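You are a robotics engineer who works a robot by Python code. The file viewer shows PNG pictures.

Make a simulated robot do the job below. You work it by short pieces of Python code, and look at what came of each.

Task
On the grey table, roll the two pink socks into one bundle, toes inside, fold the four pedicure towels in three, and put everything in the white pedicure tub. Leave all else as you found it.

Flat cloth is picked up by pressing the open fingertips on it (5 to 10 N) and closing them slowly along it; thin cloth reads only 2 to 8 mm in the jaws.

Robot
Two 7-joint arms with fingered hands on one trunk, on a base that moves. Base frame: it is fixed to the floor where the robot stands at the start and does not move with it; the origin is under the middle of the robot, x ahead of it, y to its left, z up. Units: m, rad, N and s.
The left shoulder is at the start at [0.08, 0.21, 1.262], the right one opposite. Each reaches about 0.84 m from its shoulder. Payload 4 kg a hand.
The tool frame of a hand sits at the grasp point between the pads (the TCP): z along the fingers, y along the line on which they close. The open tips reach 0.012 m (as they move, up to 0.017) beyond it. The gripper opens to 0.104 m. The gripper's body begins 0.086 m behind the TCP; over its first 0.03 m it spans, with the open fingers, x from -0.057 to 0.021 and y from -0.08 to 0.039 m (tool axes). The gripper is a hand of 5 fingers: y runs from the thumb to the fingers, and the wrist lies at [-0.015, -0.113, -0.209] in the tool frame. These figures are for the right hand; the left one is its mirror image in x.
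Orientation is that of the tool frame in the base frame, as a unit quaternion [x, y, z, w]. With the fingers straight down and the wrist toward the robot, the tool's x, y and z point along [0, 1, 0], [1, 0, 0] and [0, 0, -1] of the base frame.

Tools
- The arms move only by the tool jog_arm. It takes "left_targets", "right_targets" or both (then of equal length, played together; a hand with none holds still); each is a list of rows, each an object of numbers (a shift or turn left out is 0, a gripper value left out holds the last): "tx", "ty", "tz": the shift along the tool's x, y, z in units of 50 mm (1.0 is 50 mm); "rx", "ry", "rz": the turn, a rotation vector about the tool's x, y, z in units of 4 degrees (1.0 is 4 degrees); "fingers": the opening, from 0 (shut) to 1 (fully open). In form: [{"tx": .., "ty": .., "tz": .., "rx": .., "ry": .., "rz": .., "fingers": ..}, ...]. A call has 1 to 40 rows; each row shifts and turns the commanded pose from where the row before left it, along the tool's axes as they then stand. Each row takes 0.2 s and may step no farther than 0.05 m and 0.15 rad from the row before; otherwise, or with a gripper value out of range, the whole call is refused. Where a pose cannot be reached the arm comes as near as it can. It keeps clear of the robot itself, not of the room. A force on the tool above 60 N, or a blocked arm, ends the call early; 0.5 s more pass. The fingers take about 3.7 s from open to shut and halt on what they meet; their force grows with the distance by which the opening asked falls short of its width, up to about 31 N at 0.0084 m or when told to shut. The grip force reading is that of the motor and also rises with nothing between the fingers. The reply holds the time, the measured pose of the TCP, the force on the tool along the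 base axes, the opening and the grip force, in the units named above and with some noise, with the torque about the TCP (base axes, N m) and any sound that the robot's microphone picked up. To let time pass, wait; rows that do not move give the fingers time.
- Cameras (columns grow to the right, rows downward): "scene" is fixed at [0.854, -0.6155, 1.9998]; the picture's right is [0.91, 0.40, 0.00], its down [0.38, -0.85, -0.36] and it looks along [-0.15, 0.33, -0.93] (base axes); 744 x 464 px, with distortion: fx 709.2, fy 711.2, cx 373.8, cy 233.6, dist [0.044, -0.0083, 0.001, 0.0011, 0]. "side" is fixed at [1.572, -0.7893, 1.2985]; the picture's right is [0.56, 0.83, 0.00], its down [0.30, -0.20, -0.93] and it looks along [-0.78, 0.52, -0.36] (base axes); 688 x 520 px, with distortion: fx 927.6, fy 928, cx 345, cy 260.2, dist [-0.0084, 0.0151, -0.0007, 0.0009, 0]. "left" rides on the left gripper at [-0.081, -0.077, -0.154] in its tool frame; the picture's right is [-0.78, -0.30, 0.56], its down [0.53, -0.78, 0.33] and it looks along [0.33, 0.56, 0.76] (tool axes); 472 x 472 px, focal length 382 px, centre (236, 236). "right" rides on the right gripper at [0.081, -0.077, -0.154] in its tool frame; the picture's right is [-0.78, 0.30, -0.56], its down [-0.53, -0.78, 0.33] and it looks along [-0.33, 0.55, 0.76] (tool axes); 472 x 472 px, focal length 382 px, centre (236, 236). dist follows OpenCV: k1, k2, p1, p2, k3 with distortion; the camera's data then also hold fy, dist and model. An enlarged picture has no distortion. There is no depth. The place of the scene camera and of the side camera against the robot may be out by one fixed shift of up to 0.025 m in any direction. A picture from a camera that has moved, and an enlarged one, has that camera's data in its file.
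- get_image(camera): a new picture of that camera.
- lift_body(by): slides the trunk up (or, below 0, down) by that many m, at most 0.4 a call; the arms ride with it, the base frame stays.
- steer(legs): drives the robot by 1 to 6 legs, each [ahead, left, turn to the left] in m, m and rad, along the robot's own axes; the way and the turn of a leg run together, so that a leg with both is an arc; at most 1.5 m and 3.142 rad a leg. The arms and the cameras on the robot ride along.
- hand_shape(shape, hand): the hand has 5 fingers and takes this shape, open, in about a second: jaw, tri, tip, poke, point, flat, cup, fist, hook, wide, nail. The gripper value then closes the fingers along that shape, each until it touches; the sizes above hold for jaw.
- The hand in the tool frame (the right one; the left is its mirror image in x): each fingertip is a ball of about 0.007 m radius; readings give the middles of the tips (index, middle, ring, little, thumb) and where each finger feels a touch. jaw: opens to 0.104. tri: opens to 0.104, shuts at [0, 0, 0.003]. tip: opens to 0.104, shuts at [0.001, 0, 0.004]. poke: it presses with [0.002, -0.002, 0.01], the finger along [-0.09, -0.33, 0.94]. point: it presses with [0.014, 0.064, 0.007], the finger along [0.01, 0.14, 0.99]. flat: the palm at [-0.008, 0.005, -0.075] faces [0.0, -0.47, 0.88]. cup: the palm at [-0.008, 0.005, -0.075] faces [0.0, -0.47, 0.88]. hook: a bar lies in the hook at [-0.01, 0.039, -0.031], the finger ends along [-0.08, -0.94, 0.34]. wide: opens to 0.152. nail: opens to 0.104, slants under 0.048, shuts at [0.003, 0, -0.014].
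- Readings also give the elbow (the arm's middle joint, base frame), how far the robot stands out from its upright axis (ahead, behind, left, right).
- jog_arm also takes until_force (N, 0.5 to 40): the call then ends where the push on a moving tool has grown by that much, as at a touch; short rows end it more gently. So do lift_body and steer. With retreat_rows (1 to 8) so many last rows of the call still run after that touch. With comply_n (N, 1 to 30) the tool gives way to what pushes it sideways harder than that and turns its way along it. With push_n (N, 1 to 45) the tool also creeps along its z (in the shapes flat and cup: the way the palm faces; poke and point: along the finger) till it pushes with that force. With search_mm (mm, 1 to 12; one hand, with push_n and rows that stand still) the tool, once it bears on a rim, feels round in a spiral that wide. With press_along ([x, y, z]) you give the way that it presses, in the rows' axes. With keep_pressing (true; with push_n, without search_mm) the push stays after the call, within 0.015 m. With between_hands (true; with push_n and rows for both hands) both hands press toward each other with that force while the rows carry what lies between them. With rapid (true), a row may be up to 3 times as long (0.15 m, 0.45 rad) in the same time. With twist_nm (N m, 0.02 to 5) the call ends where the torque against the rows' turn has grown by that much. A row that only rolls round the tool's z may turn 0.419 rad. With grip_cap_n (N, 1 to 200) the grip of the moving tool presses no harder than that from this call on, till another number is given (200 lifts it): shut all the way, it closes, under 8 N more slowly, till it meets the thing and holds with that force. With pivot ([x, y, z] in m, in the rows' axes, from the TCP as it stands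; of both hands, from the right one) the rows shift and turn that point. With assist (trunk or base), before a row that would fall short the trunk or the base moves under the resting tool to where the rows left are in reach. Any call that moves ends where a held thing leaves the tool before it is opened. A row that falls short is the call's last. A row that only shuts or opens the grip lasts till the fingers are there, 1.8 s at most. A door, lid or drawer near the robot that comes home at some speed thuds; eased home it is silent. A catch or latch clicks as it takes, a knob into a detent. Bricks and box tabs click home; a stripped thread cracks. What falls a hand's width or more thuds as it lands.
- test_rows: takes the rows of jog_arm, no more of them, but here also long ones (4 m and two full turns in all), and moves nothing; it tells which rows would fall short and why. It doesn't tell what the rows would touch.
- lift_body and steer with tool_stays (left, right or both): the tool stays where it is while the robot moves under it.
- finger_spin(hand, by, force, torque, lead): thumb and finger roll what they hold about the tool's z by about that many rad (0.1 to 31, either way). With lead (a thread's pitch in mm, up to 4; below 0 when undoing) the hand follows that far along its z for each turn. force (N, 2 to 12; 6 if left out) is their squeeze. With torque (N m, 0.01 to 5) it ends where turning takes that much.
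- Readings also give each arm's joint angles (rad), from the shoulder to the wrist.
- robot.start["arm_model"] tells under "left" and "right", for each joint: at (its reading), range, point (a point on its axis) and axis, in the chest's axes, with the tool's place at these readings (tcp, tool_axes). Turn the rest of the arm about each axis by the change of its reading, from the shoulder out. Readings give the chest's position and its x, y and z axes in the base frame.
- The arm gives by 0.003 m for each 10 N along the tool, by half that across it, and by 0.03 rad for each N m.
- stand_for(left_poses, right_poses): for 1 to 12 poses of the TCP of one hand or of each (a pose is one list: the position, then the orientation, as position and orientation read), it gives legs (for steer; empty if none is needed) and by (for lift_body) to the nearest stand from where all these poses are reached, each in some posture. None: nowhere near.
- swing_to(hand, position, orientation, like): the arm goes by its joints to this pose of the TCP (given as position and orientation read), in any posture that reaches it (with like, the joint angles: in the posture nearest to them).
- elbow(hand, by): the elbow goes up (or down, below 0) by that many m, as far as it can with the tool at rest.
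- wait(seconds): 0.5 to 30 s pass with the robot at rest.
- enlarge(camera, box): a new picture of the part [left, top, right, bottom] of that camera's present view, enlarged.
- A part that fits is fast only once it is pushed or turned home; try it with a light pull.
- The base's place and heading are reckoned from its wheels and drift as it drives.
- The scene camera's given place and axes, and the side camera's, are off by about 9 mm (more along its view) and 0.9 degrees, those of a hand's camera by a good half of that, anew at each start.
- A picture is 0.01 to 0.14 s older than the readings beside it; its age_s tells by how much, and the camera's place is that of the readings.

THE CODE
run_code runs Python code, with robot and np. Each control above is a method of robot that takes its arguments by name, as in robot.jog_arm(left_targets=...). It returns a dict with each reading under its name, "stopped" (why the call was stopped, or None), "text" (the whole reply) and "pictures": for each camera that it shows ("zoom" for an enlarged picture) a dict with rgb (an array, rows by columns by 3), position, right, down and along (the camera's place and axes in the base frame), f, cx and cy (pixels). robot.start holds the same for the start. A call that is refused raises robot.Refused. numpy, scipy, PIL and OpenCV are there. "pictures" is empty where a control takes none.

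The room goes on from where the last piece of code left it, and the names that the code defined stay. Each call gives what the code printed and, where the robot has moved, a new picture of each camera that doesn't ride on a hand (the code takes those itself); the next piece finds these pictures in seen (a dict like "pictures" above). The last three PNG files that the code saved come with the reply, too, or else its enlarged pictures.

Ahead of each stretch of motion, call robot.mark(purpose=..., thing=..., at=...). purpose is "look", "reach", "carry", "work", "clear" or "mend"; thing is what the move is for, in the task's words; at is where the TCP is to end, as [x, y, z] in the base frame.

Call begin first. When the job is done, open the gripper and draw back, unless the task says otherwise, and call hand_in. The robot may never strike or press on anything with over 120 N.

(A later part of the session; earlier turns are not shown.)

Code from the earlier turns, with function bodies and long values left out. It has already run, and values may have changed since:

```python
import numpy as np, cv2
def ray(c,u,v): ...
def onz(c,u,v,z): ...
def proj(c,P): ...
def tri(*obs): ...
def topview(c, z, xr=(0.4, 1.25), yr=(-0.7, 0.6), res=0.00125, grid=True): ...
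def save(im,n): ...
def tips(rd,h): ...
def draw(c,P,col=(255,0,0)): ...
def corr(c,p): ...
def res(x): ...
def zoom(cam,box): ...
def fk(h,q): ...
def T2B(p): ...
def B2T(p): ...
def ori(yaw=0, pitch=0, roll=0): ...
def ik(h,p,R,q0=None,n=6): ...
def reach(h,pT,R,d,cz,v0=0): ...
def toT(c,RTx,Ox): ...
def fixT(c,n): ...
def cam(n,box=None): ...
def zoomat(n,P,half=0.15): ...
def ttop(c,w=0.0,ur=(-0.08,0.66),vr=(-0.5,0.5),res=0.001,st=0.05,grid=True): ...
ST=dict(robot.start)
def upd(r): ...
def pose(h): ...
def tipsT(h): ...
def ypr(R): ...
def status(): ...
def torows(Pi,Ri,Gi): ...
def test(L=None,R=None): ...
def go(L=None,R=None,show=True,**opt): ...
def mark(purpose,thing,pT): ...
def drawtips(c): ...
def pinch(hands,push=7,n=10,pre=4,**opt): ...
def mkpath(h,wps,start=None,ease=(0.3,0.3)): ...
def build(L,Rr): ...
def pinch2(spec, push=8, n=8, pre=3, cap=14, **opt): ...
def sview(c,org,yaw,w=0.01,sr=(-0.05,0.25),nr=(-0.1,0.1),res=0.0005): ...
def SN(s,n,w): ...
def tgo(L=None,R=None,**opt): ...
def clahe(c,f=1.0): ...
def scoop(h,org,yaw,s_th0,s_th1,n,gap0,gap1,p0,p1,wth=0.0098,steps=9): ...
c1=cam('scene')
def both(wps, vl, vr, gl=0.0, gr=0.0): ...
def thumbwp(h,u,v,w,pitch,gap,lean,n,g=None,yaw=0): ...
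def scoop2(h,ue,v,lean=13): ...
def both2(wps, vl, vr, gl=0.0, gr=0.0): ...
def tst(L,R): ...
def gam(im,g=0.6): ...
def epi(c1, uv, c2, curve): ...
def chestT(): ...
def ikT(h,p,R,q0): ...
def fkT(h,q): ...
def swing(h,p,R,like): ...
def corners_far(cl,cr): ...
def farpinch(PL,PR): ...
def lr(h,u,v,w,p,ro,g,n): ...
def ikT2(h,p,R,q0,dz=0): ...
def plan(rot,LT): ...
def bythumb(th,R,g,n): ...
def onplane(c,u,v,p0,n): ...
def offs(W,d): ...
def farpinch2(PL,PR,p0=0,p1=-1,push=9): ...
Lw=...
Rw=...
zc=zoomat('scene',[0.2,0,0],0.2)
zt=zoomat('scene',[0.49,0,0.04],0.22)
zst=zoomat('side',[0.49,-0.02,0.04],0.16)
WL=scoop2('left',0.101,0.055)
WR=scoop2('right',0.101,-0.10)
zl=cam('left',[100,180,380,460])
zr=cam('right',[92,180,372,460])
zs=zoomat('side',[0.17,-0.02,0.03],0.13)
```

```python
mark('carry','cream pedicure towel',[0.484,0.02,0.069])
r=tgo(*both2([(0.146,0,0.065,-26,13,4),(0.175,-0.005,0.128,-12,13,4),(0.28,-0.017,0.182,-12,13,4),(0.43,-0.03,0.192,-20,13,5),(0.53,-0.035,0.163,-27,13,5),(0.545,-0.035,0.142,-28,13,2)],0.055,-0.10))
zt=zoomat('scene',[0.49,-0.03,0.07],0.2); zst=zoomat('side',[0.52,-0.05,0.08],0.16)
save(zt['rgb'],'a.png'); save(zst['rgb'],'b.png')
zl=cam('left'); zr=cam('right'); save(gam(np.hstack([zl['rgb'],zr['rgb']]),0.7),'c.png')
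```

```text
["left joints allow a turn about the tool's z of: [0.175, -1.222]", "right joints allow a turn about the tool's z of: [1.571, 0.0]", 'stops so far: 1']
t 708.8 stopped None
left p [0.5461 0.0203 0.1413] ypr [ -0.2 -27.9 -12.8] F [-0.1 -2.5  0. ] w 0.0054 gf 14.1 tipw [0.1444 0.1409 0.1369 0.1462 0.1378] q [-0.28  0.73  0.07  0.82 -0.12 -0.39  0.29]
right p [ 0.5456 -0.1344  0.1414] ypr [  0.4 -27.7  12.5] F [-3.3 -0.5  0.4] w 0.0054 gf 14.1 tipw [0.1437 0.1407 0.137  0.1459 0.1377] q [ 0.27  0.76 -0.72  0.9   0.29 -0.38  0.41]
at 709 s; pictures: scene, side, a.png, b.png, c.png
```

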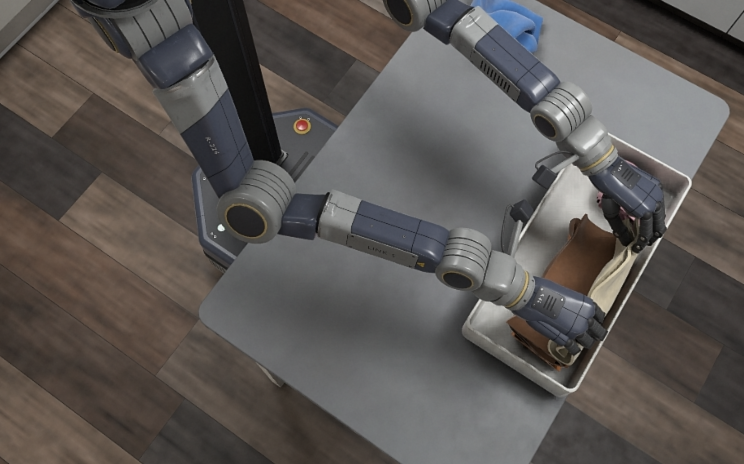

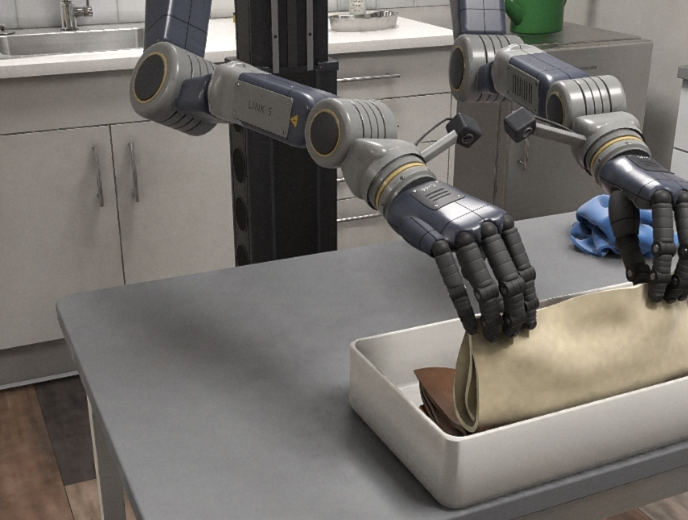

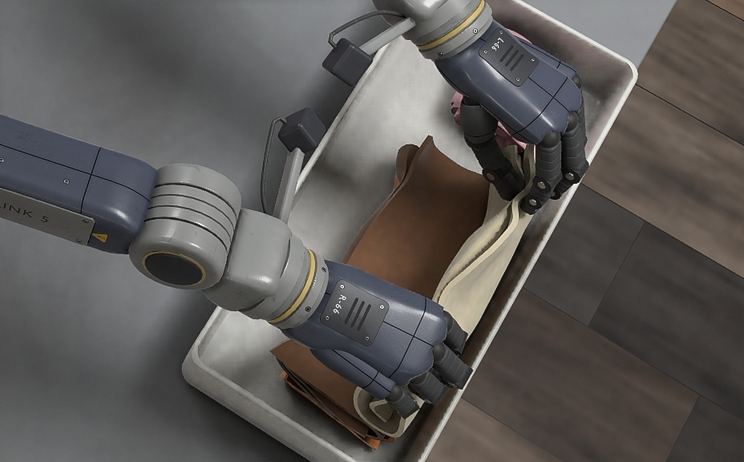

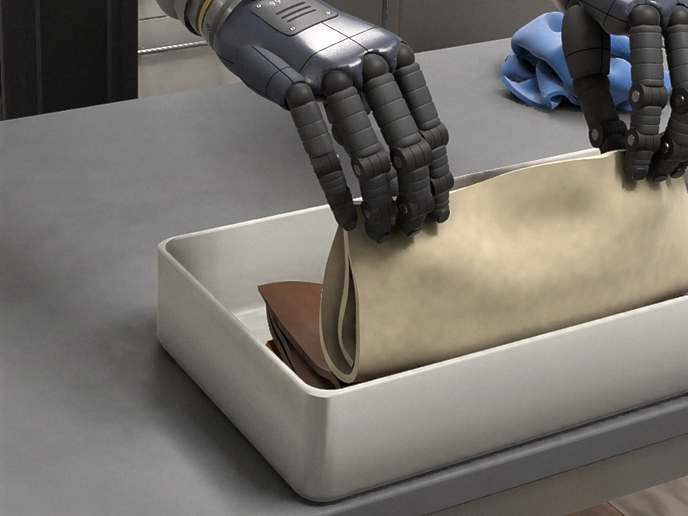

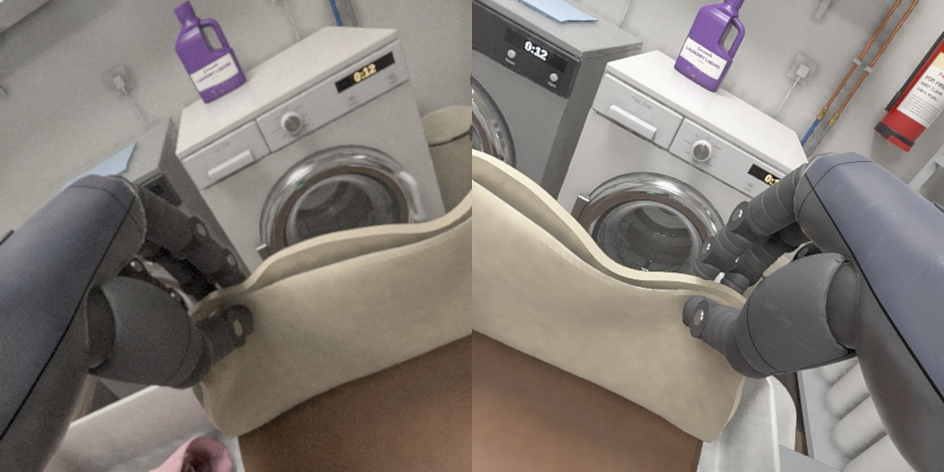

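```python
print(tri((zr,236,441),(zst,345,381)), tri((zt,392,436),(zst,345,381)))
r=tgo(*both([(0.544,0.125,-28,13,2),(0.516,0.105,-27,13,3),(0.486,0.070,-26,13,4)],0.02,-0.135))
zt=zoomat('scene',[0.49,-0.03,0.07],0.2); zst=zoomat('side',[0.52,-0.05,0.08],0.16)
save(ttop(zt,0.055,(0.36,0.63),(-0.26,0.25),0.0006,0.02),'a.png'); save(zst['rgb'],'b.png')
zl=cam('left'); zr=cam('right'); save(gam(np.hstack([zl['rgb'],zr['rgb']]),0.7),'c.png')
```

```text
(array([ 0.5498, -0.1803,  0.0463]), [0.0057, 0.0057]) (array([ 0.5642, -0.1818,  0.0547]), [0.0011, 0.0011])
["left joints allow a turn about the tool's z of: [0.175, -1.571]", "right joints allow a turn about the tool's z of: [2.094, -0.175]", 'stops so far: 1']
t 711.1 stopped None
left p [0.4861 0.0199 0.0701] ypr [  0.4 -26.1 -13.1] F [ 0.6 -1.1  1.4] w 0.0054 gf 13.9 tipw [0.0729 0.0692 0.0651 0.0747 0.0668] q [-0.35  0.52  0.14  0.91 -0.22 -0.31  0.39]
right p [ 0.4858 -0.1345  0.0702] ypr [ -0.4 -26.3  13.3] F [-2.6 -1.7 -0.2] w 0.0054 gf 14.0 tipw [0.0717 0.0697 0.0652 0.074  0.0667] q [ 0.32  0.52 -0.69  1.    0.18 -0.3   0.4 ]
at 711 s; pictures: scene, side, a.png, b.png, c.png
```

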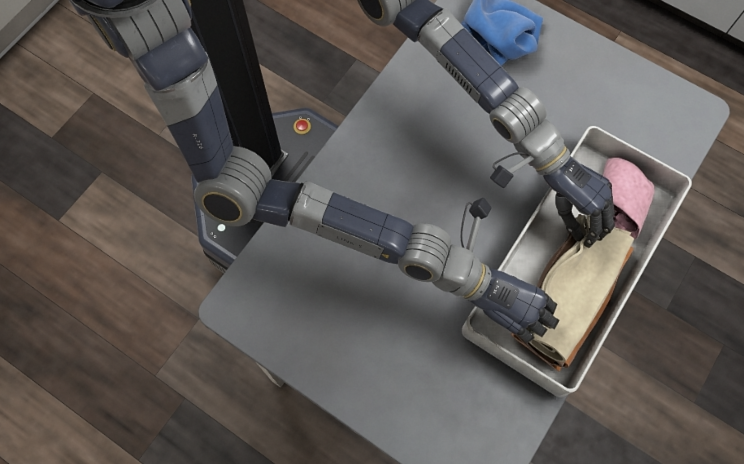

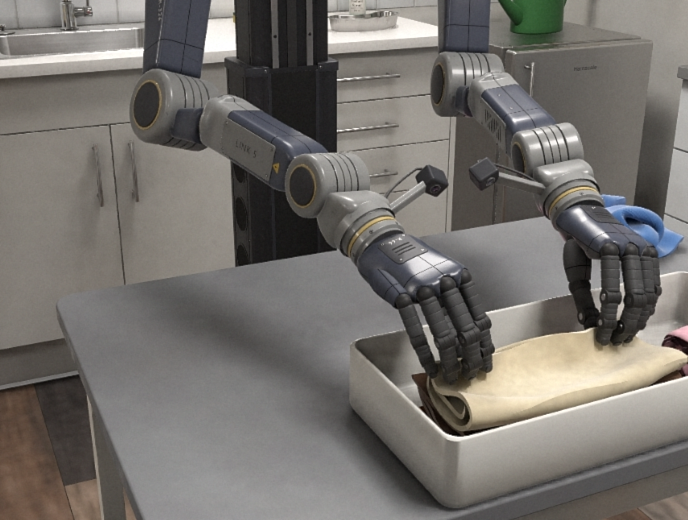

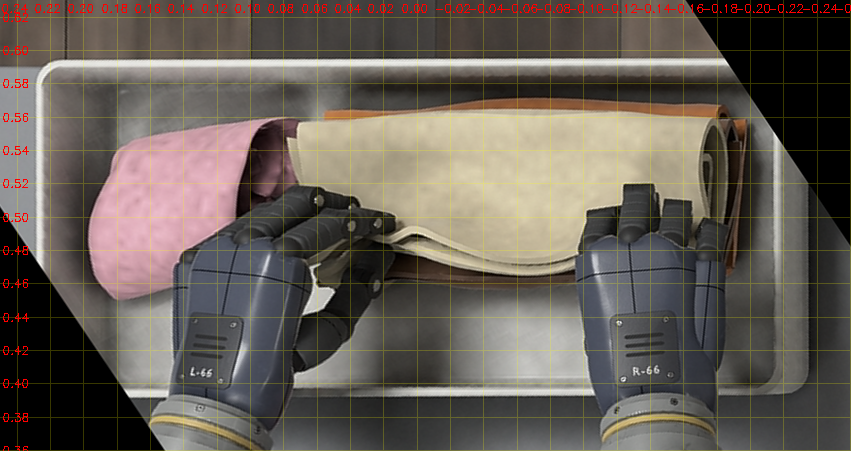

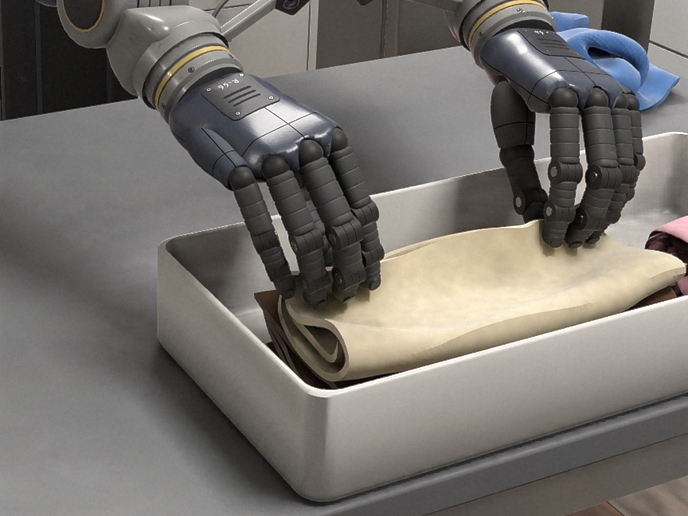

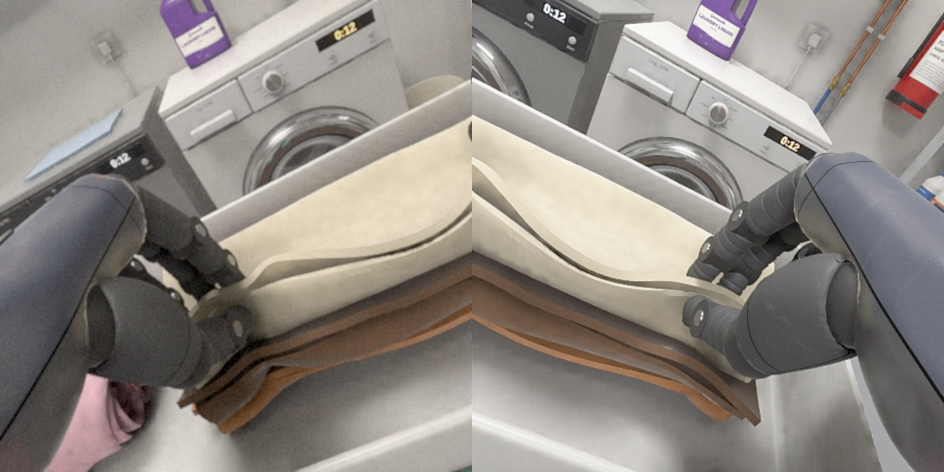

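```python
mark('clear','cream pedicure towel',[0.30,0.08,0.17])
Lw=[lr('left',0.484,0.02,0.076,-26,13,0.42,7),lr('left',0.470,0.02,0.098,-24,13,0.42,2),lr('left',0.44,0.025,0.15,-16,12,0.42,3),lr('left',0.30,0.08,0.18,-8,10,0.5,6)]
Rw=[lr('right',0.484,-0.135,0.076,-26,13,0.42,7),lr('right',0.470,-0.135,0.098,-24,13,0.42,2),lr('right',0.44,-0.137,0.15,-16,14,0.42,3),lr('right',0.28,-0.15,0.19,-8,30,0.5,6)]
r=tgo(Lw,Rw)
zt=zoomat('scene',[0.49,-0.0,0.05],0.2); zst=zoomat('side',[0.52,-0.05,0.06],0.16)
save(ttop(zt,0.06,(0.36,0.63),(-0.26,0.25),0.0006,0.02),'a.png'); save(zst['rgb'],'b.png')
zb=zoomat('scene',[0.14,0.345,0.02],0.11); zbs=zoomat('side',[0.14,0.345,0.02],0.09)
save(np.hstack([gam(zb['rgb'],0.8),gam(cv2.resize(zbs['rgb'],(int(688*zb['rgb'].shape[0]/zbs['rgb'].shape[0]),zb['rgb'].shape[0])),0.8)]),'c.png')
```

```text
["left joints allow a turn about the tool's z of: [3.84, -3.316]", "right joints allow a turn about the tool's z of: [1.396, -3.316]", 'stops so far: 1']
t 715.1 stopped None
left p [0.2994 0.0802 0.1802] ypr [ -0.4  -8.3 -10.1] F [ 0.5 -0.3  0.4] w 0.0507 gf 0.1 tipw [0.1822 0.1791 0.1811 0.1889 0.1721] q [-0.33  0.2   0.1   1.91 -0.04 -1.3   0.26]
right p [ 0.2803 -0.1491  0.191 ] ypr [ 0.1 -8.  29.9] F [-2.4 -1.7  0.4] w 0.051 gf 0.0 tipw [0.1954 0.1876 0.1819 0.1855 0.1846] q [ 0.78  0.13 -0.66  1.94  0.6  -1.26  0.09]
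at 715 s; pictures: scene, side, a.png, b.png, c.png
```

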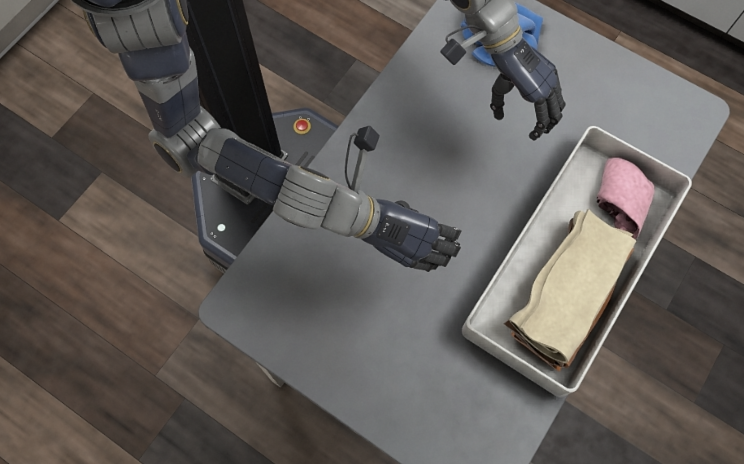

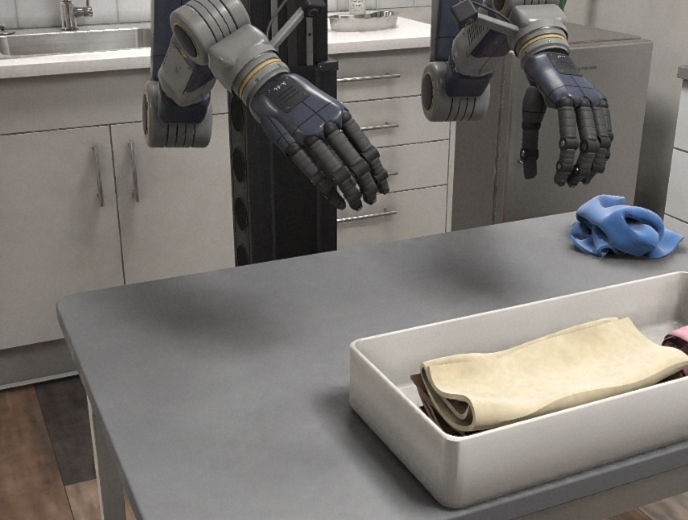

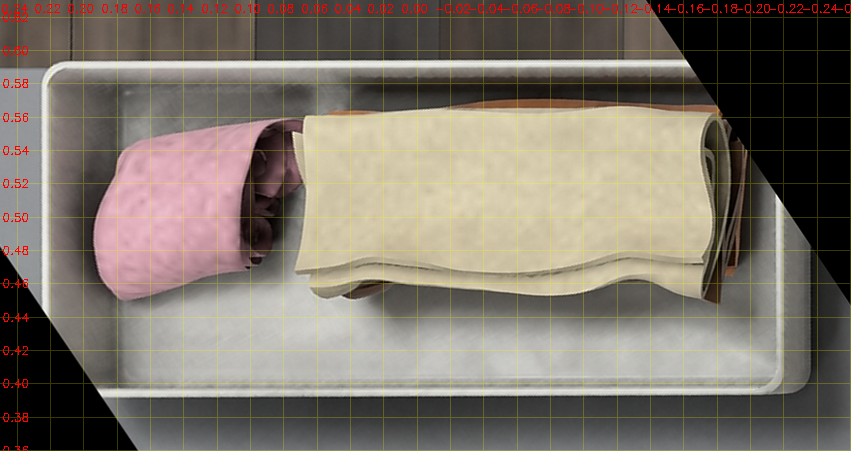

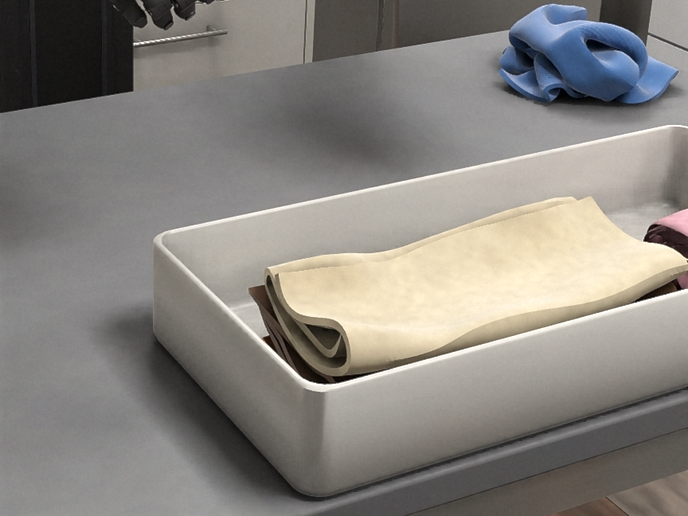

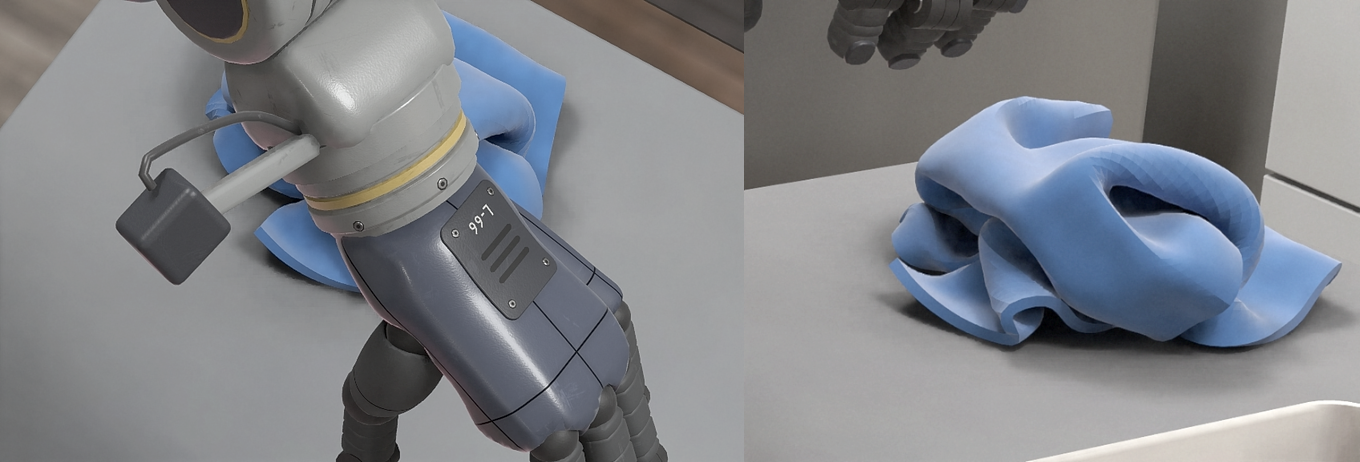

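```python
Pb=np.array([0.14,0.345,0.02])
def allpics():
    out=[]
    for k,v in list(globals().items()):
        if isinstance(v,dict) and 'rgb' in v and 'along' in v: out.append((k,v))
    return out
for k,c in allpics():
    try:
        uv=proj(c,Pb)[0]; H,W=c['rgb'].shape[:2]; d=(Pb-c['position'])@np.array(c['along'])
        if d>0 and 0<uv[0]<W and 0<uv[1]<H:
            px=c['rgb'][int(uv[1]),int(uv[0])]
            print(k,np.round(c['position'],2),uv.round(0),round(c['f']/d),px)
    except Exception as e: pass
import glob; print(sorted(glob.glob('*.png')))
```

```text
sc [ 0.85 -0.62  2.  ] [291. 118.] 313 [96 85 76]
sd [ 1.57 -0.79  1.3 ] [408. 489.] 429 [53 51 48]
e4 [ 0.85 -0.62  2.  ] [ 67. 453.] 1213 [90 80 71]
scc [ 0.86 -0.63  2.01] [287. 103.] 312 [92 81 72]
sdc [ 1.57 -0.78  1.3 ] [399. 482.] 429 [54 53 51]
zt1 [ 1.57 -0.78  1.3 ] [133. 441.] 824 [51 50 48]
f3 [ 1.14 -0.56  0.48] [605. 367.] 1937 [ 57  84 125]
zb [ 0.41 -0.53  1.19] [376. 109.] 2235 [143 143 141]
c1 [ 0.41 -0.53  1.19] [499.  25.] 505 [ 83 123 177]
c2 [ 1.14 -0.56  0.48] [622. 229.] 679 [ 56  86 126]
zst [ 1.14 -0.56  0.48] [581.  58.] 1068 [ 58  86 129]
zbs [ 1.14 -0.56  0.48] [395. 260.] 2995 [ 57  84 127]
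['a.png', 'b.png', 'c.png', 'c1.png', 'c2.png', 'd.png', 'hands.png', 'r.png', 's.png', 'top.png', 'top2.png', 'z1.png', 'z2.png', 'z3.png']
at 715 s; pictures: none, as the robot has not moved
```

```python
im=c1['rgb'][0:90,445:565]; save(gam(cv2.resize(im,None,fx=7,fy=7,interpolation=cv2.INTER_CUBIC),0.75),'a.png')
zbs=zoomat('side',[0.15,0.35,0.02],0.075); save(gam(cv2.resize(zbs['rgb'],None,fx=1.4,fy=1.4,interpolation=cv2.INTER_CUBIC),0.7),'b.png')
save(gam(ttop(c1,0.015,(0.0,0.28),(0.22,0.48),0.0004,0.02),0.75),'c.png')
```

```text
at 715 s; pictures: a.png, b.png, c.png
```

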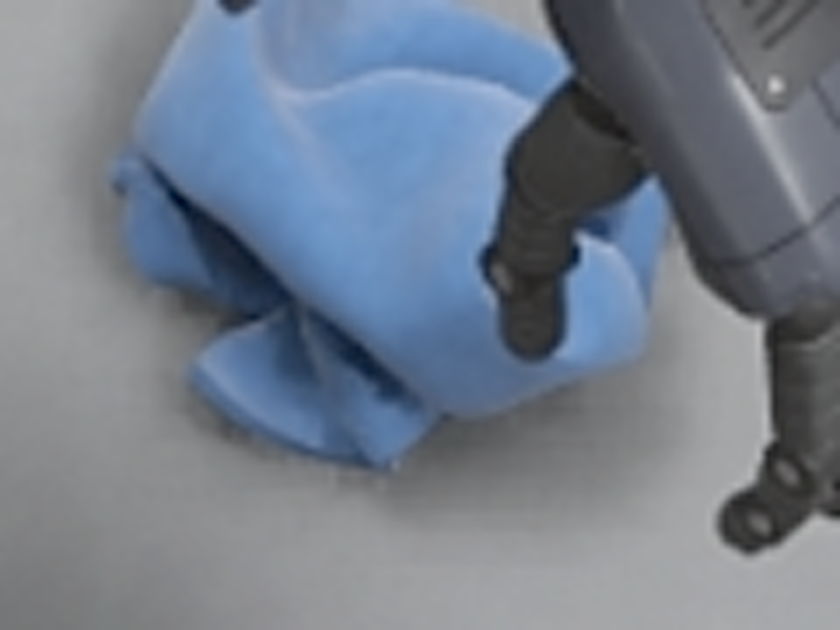

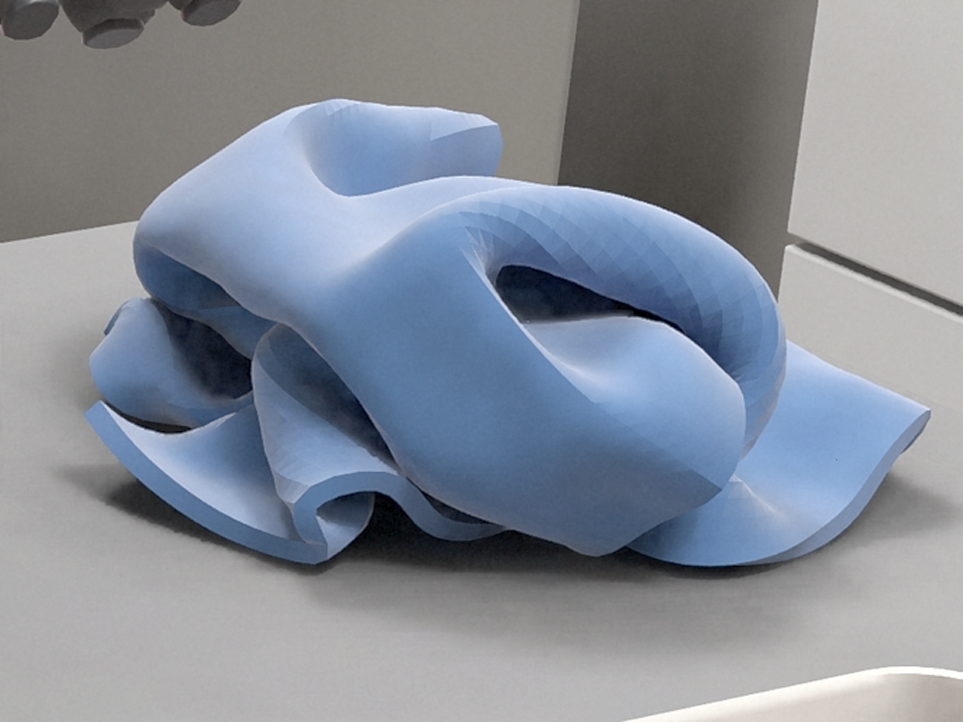

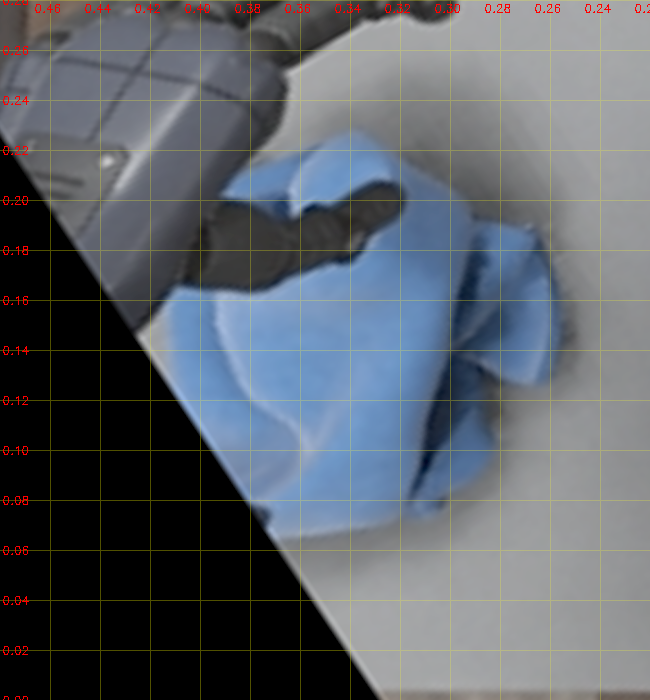

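```python
s=1/1.4
def Z(x,y): return (zbs,x*s,y*s)
A=tri(Z(92,410),(zb,256,235)); print('A',A)
B=tri(Z(930,412),(zb,566,78)); print('B',B)
S1=tri(Z(322,556),(c1,445+392/7,467/7)); print('S1',S1)
for xy,w in [((150,480),0.009),((220,525),0.004),((280,548),0.003),((322,556),0.004),((305,500),0.016),((375,480),0.02),((435,528),0.005),((470,538),0.003),((505,530),0.003),((630,550),0.003),((700,565),0.003),((770,560),0.003),((830,530),0.006),((870,480),0.013)]:
    print(xy,onz(zbs,xy[0]*s,xy[1]*s,w).round(3))
save(gam(cv2.resize(zb['rgb'],None,fx=1.4,fy=1.4,interpolation=cv2.INTER_CUBIC),0.7),'a.png')
save(gam(cam('left')['rgb'],0.7),'b.png')
```

```text
A (array([0.1293, 0.2597, 0.0174]), [0.0, 0.0])
B (array([0.2019, 0.4068, 0.0192]), [0.0014, 0.0014])
S1 (array([0.1882, 0.2714, 0.0063]), [0.0016, 0.0016])
(150, 480) [0.148 0.26  0.009]
(220, 525) [0.163 0.266 0.004]
(280, 548) [0.175 0.27  0.003]
(322, 556) [0.184 0.273 0.004]
(305, 500) [0.184 0.268 0.016]
(375, 480) [0.189 0.28  0.02 ]
(435, 528) [0.183 0.301 0.005]
(470, 538) [0.187 0.307 0.003]
(505, 530) [0.186 0.316 0.003]
(630, 550) [0.204 0.331 0.003]
(700, 565) [0.216 0.337 0.003]
(770, 560) [0.22  0.351 0.003]
(830, 530) [0.218 0.367 0.006]
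(870, 480) [0.214 0.379 0.013]
at 715 s; pictures: a.png, b.png
```

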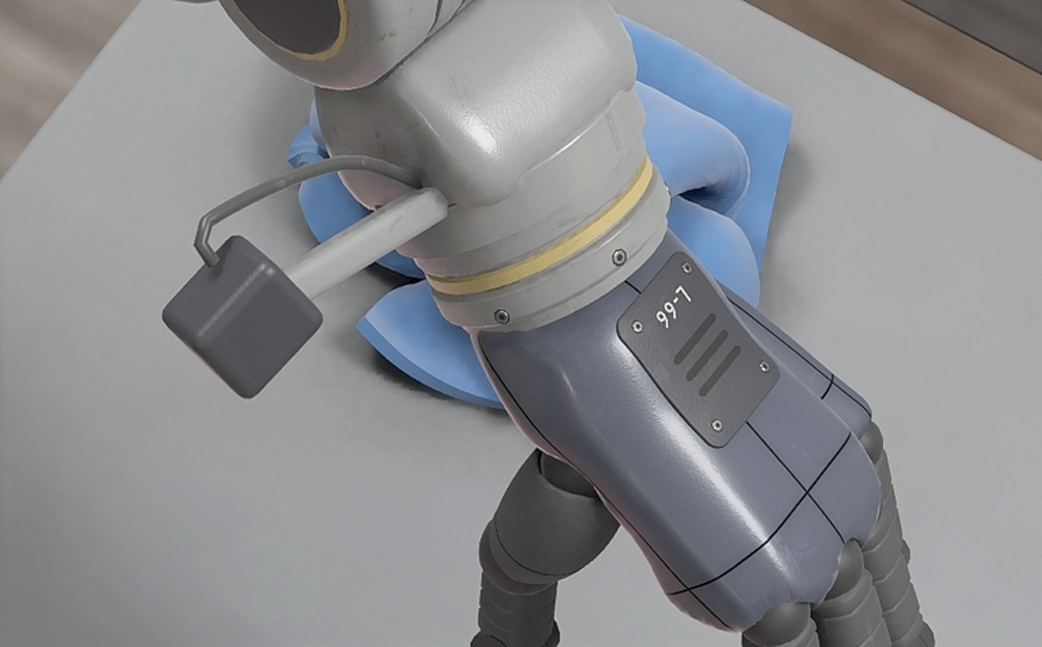

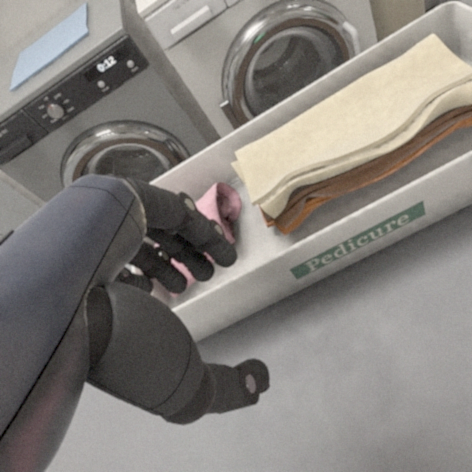

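```python
mark('reach','blue pedicure towel',[0.195,0.39,0.02])
r=tgo([([0.25,0.27,0.15],ori(16,6,-8),0.45,8),([0.208,0.395,0.085],ori(28,18,-6),0.42,7)],None)
zl=cam('left'); zbs=zoomat('side',[0.19,0.38,0.03],0.07); zb2=zoomat('scene',[0.17,0.37,0.02],0.1)
save(cv2.resize(gam(zl['rgb'],0.7),(944,944),interpolation=cv2.INTER_CUBIC),'a.png'); save(gam(zbs['rgb'],0.7),'b.png'); save(gam(zb2['rgb'],0.7),'c.png')
print(proj(zl,B[0])*2, tipsT('left').round(3))
```

```text
["left joints allow a turn about the tool's z of: [2.269, -2.618]", 'stops so far: 1']
t 718.9 stopped None
left p [0.2069 0.3956 0.0867] ypr [28.3 18.1 -5.6] F [2.3 0.9 2.9] w 0.0435 gf 0.1 tipw [0.0742 0.0731 0.0745 0.0836 0.0928] q [ 0.22  0.31  0.53  1.63  0.   -1.6  -0.21]
right p [ 0.2807 -0.1487  0.1907] ypr [ 0.1 -8.  29.9] F [-3.7 -2.   1.2] w 0.051 gf 0.1 tipw [0.1951 0.1873 0.1816 0.1852 0.1843] q [ 0.78  0.13 -0.66  1.94  0.6  -1.26  0.09]
[[515.5217 619.6648]] [[0.233 0.402 0.074]
 [0.225 0.417 0.073]
 [0.218 0.434 0.075]
 [0.215 0.45  0.084]
 [0.181 0.381 0.093]]
at 719 s; pictures: scene, side, a.png, b.png, c.png
```

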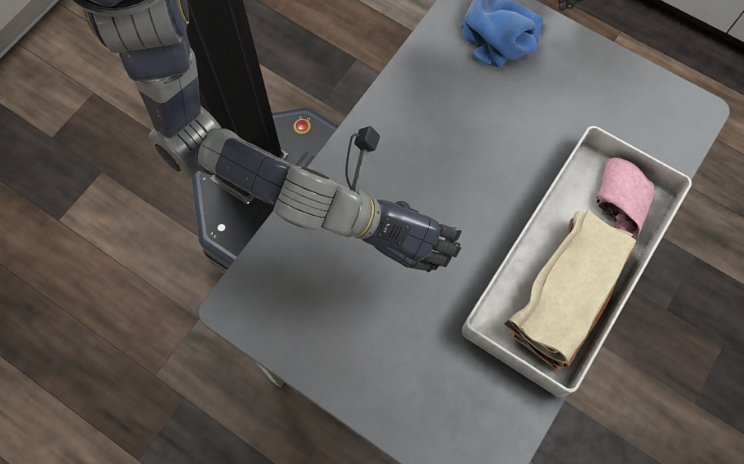

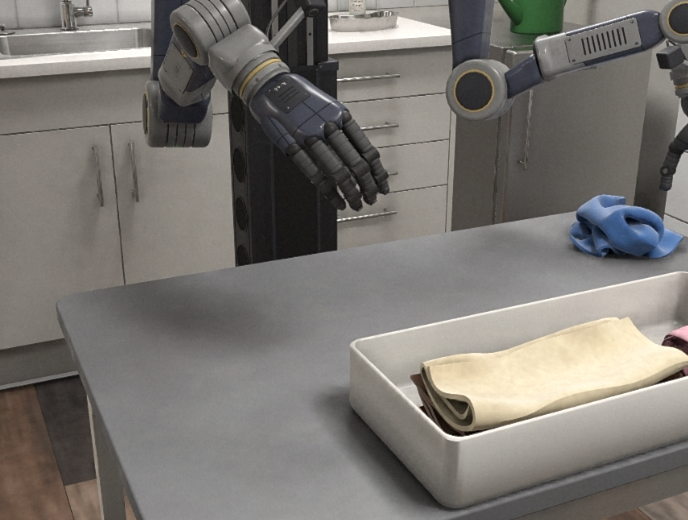

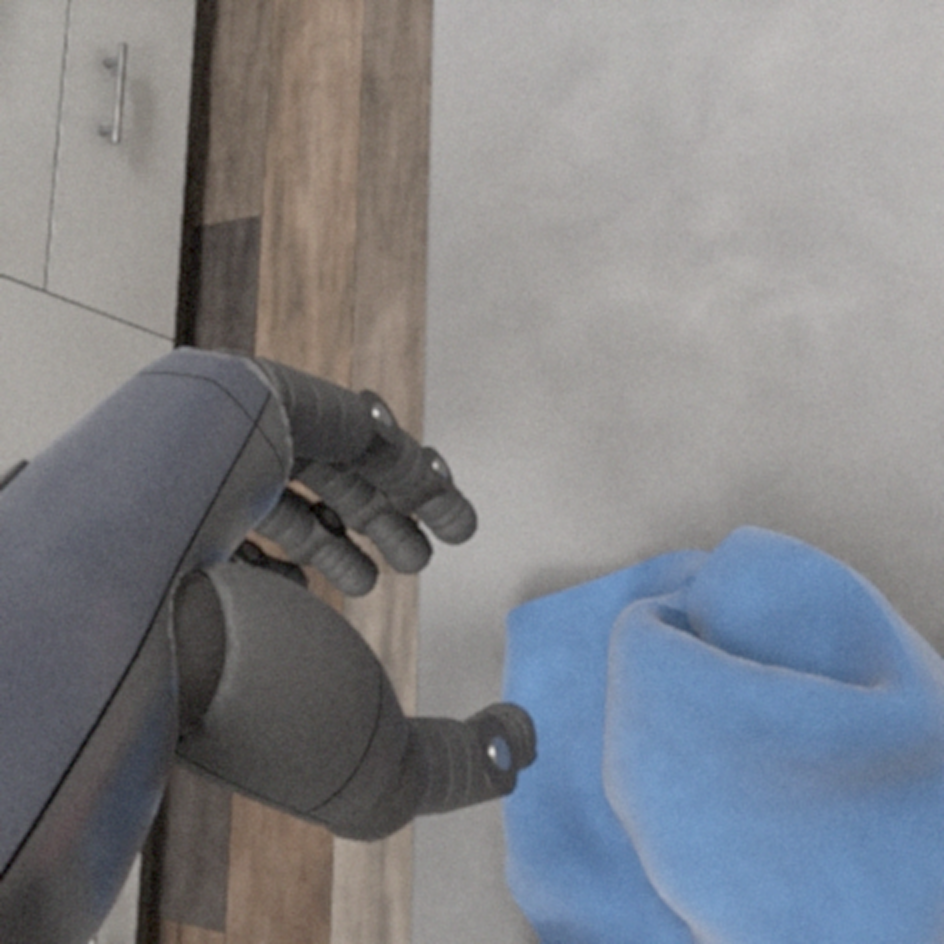

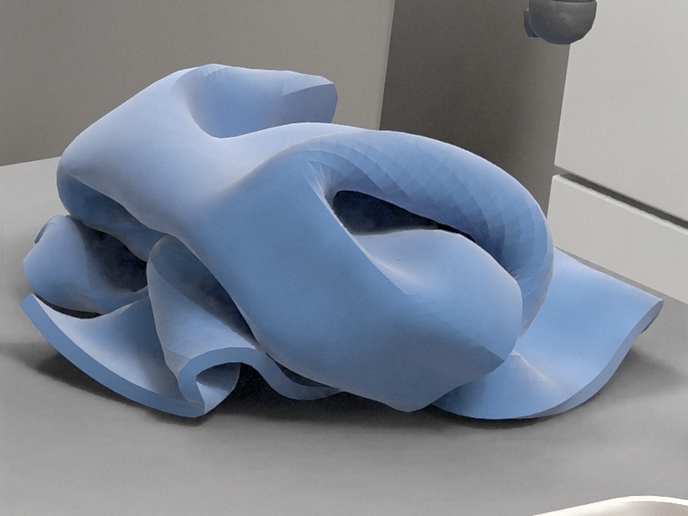

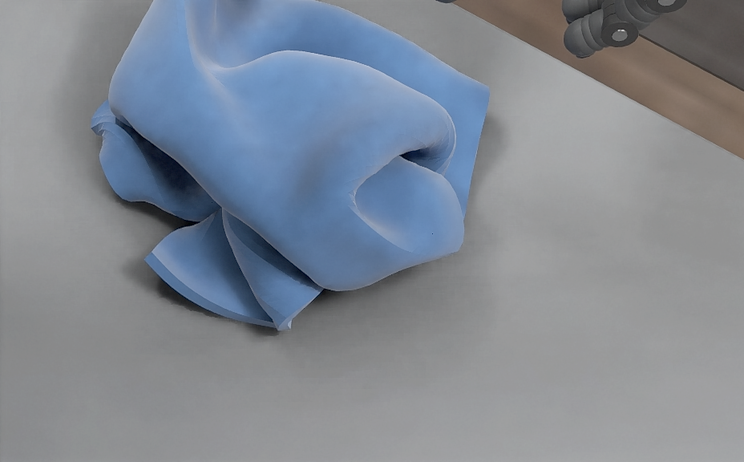

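```python
print(tri((zl,254,306),(zbs,662,301),(zb2,489,88)), tri((zl,254,306),(zbs,662,301)))
zl2=cam('left',[200,220,452,472])
save(gam(ttop(zl2,0.012,(0.08,0.26),(0.29,0.47),0.00025,0.01),0.7),'a.png')
for xy in [(640,330),(610,372),(570,405),(520,418)]:
    print(xy,epi(zbs,xy,zl,[(254,306),(280,296),(310,286),(335,276),(355,276)]))
print('arch',tri((zbs,553,250),(zb2,455,135)))
```

```text
(array([0.2025, 0.4076, 0.0194]), [0.0025, 0.0025, 0.0004]) (array([0.2027, 0.4075, 0.0194]), [0.0025, 0.0025])
(640, 330) (array([0.213, 0.388, 0.018]), 0.0001)
(610, 372) (array([0.218, 0.374, 0.01 ]), 0.0001)
(570, 405) (array([0.225, 0.355, 0.007]), 0.0)
(520, 418) (array([0.223, 0.344, 0.004]), 0.0023)
arch (array([0.2054, 0.3628, 0.0409]), [0.0007, 0.0007])
at 719 s; pictures: a.png
```

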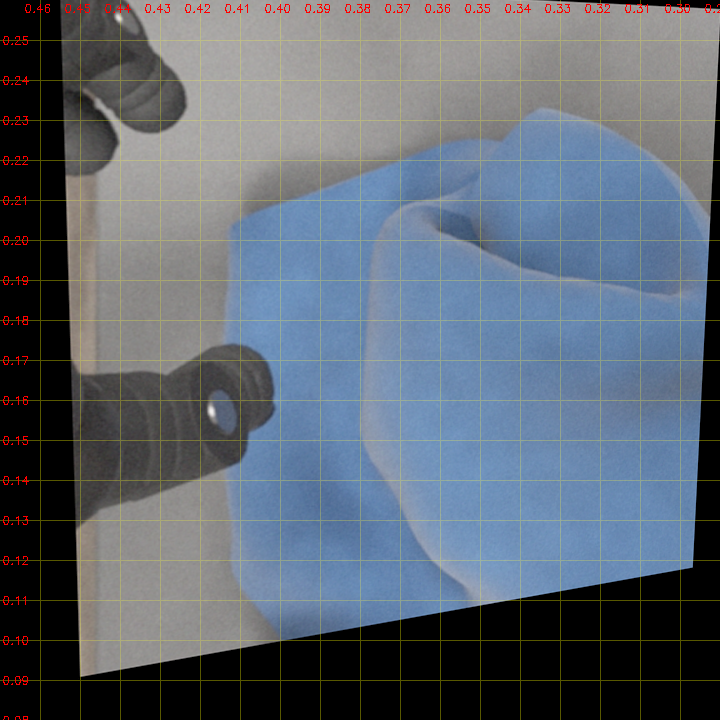

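```python
def fw(th_uv,wf,R,gap,n,g=None):
    t=R.apply([0,-(gap/2+0.0072),0.003]); f=R.apply([0.011,gap/2+0.0072,0.004])
    p=np.array([th_uv[0]-t[0],th_uv[1]-t[1],wf-f[2]])
    return (p,R,gap/0.104 if g is None else g,n)
Rb=ori(22,18,-5)
W=[fw((0.188,0.392),0.036,Rb,0.033,3),fw((0.187,0.391),0.0122,Rb,0.031,4),fw((0.186,0.390),0.0118,Rb,0.016,4),fw((0.185,0.390),0.012,Rb,0.005,3,g=0.),fw((0.185,0.390),0.012,Rb,0.005,2,g=0.)]
mark('reach','blue pedicure towel',W[-1][0])
r=tgo(W,None,grip_cap_n=15)
print(ST['left_fingertips'],tipsT('left').round(3))
zl=cam('left',[120,200,360,440]); zbs=zoomat('side',[0.19,0.38,0.03],0.06)
save(gam(zl['rgb'],0.6),'a.png'); save(gam(zbs['rgb'],0.7),'b.png')
```

```text
['left_mean force: [1.13, 0.2, 2.36]', 'right_mean force: [-3.83, -1.52, 1.06]', "left joints allow a turn about the tool's z of: [1.92, -2.618]", 'stops so far: 1']
t 722.6 stopped None
left p [0.1948 0.3937 0.0197] ypr [21.9 18.  -5. ] F [1.2 0.3 2.4] w 0.0 gf 15.3 tipw [0.0172 0.0118 0.0172 0.0266 0.0184] q [ 0.23  0.22  0.53  1.5   0.08 -1.41 -0.34]
right p [ 0.2807 -0.1487  0.1908] ypr [ 0.1 -8.  29.9] F [-3.6 -2.1  1.2] w 0.051 gf 0.1 tipw [0.1952 0.1874 0.1817 0.1853 0.1844] q [ 0.78  0.13 -0.66  1.94  0.6  -1.26  0.09]
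[[-0.0059, -0.0003, 0.0032], [0.0103, 0.0055, 0.0056], [0.0281, -0.0003, 0.0002], [0.0427, 0.0016, -0.0116], [0.0013, -0.0078, 0.0038]] [[0.196 0.388 0.017]
 [0.194 0.404 0.012]
 [0.183 0.419 0.017]
 [0.182 0.436 0.027]
 [0.186 0.391 0.018]]
at 723 s; pictures: scene, side, a.png, b.png
```

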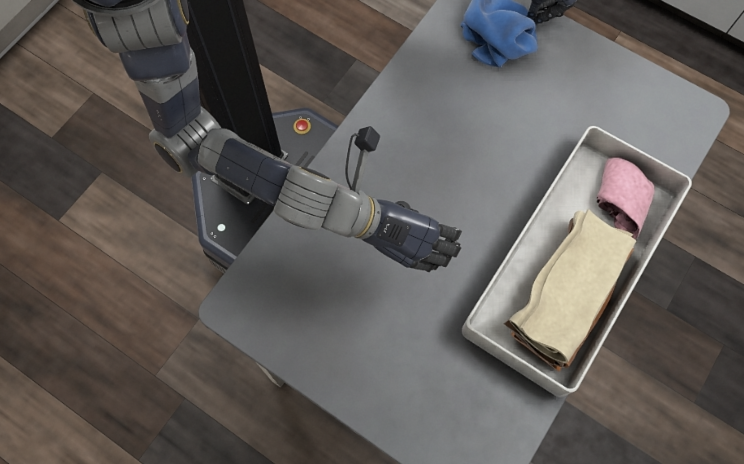

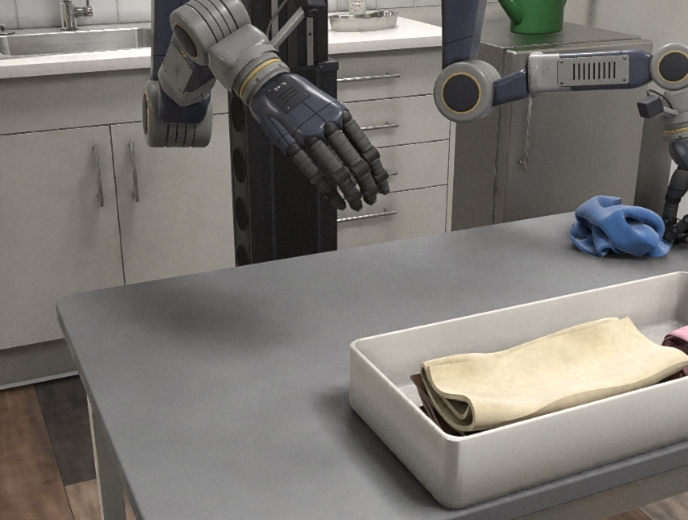

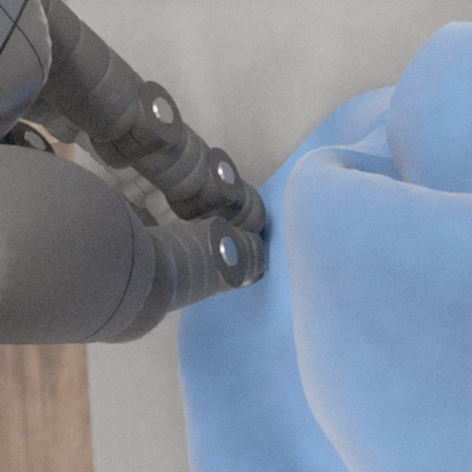

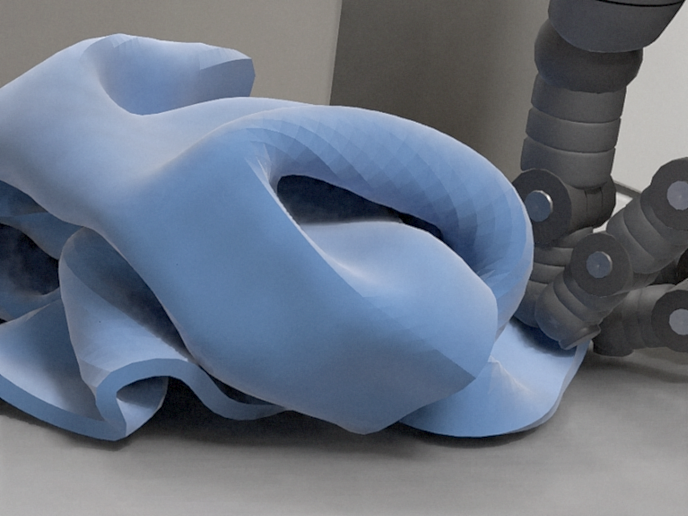

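```python
mark('mend','blue pedicure towel',[0.215,0.397,0.04])
p,R=pose('left')
Rb2=ori(14,30,-5)
W=[(p+[0.002,0,0.016],R,0.,2),fw((0.192,0.393),0.030,Rb2,0.040,7)]
r=tgo(W,None)
print(tipsT('left').round(3))
zl=cam('left',[120,200,360,440]); zbs=zoomat('side',[0.2,0.39,0.03],0.05)
save(gam(zl['rgb'],0.6),'a.png'); save(gam(zbs['rgb'],0.7),'b.png')
```

```text
["left joints allow a turn about the tool's z of: [1.396, -2.094]", 'stops so far: 1']
t 724.9 stopped None
left p [0.2157 0.3989 0.0485] ypr [14.5 30.  -4.6] F [2.7 1.3 0.4] w 0.0401 gf 0.0 tipw [0.0315 0.0305 0.0332 0.0417 0.0597] q [ 0.3   0.48  0.46  1.3  -0.09 -1.65 -0.44]
right p [ 0.2808 -0.1487  0.1907] ypr [ 0.1 -8.  29.8] F [-3.4 -2.   1.5] w 0.051 gf 0.0 tipw [0.1951 0.1873 0.1816 0.1853 0.1843] q [ 0.78  0.13 -0.66  1.94  0.6  -1.26  0.09]
[[0.238 0.398 0.031]
 [0.234 0.414 0.031]
 [0.23  0.431 0.033]
 [0.233 0.448 0.042]
 [0.192 0.392 0.06 ]]
at 725 s; pictures: scene, side, a.png, b.png
```

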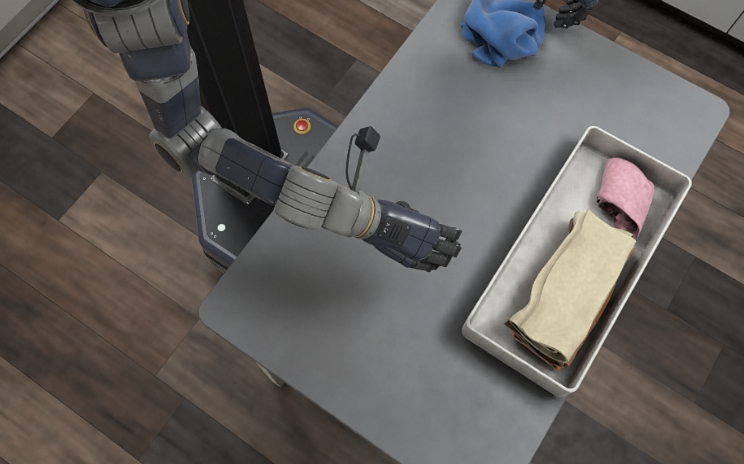

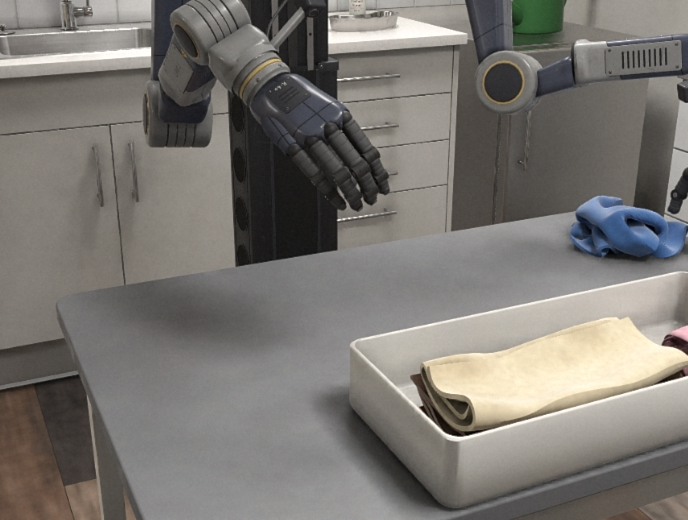

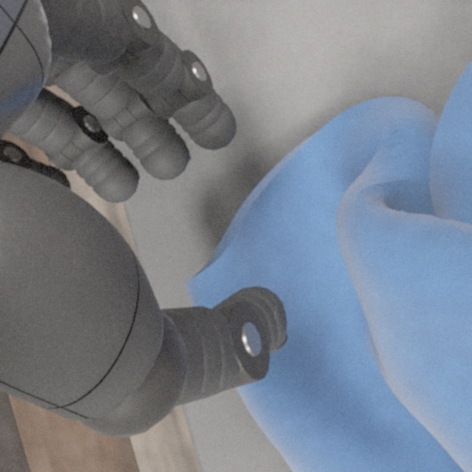

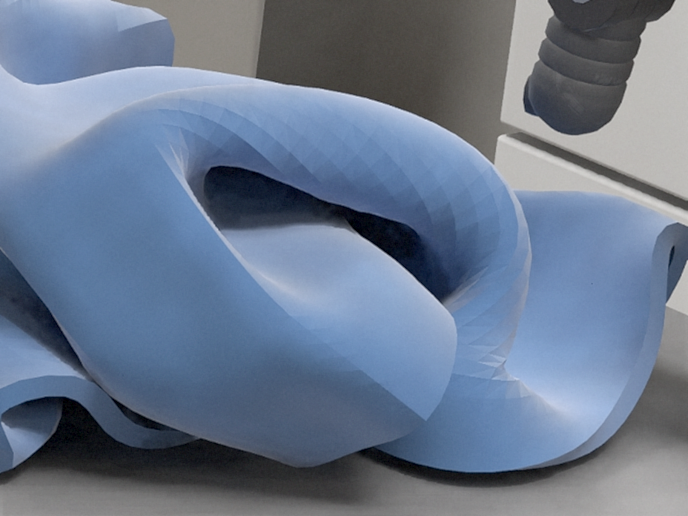

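```python
z1=cam('side',[640,205,688,265]); z2=zoomat('scene',[0.19,0.39,0.02],0.06); z3=cam('left',[190,290,290,390]); cl=cam('left')
save(gam(z1['rgb'],0.55),'a.png'); save(gam(z2['rgb'],0.6),'b.png'); save(np.hstack([gam(z3['rgb'],0.6),gam(cl['rgb'],0.6)]),'c.png')
```

```text
at 725 s; pictures: a.png, b.png, c.png
```

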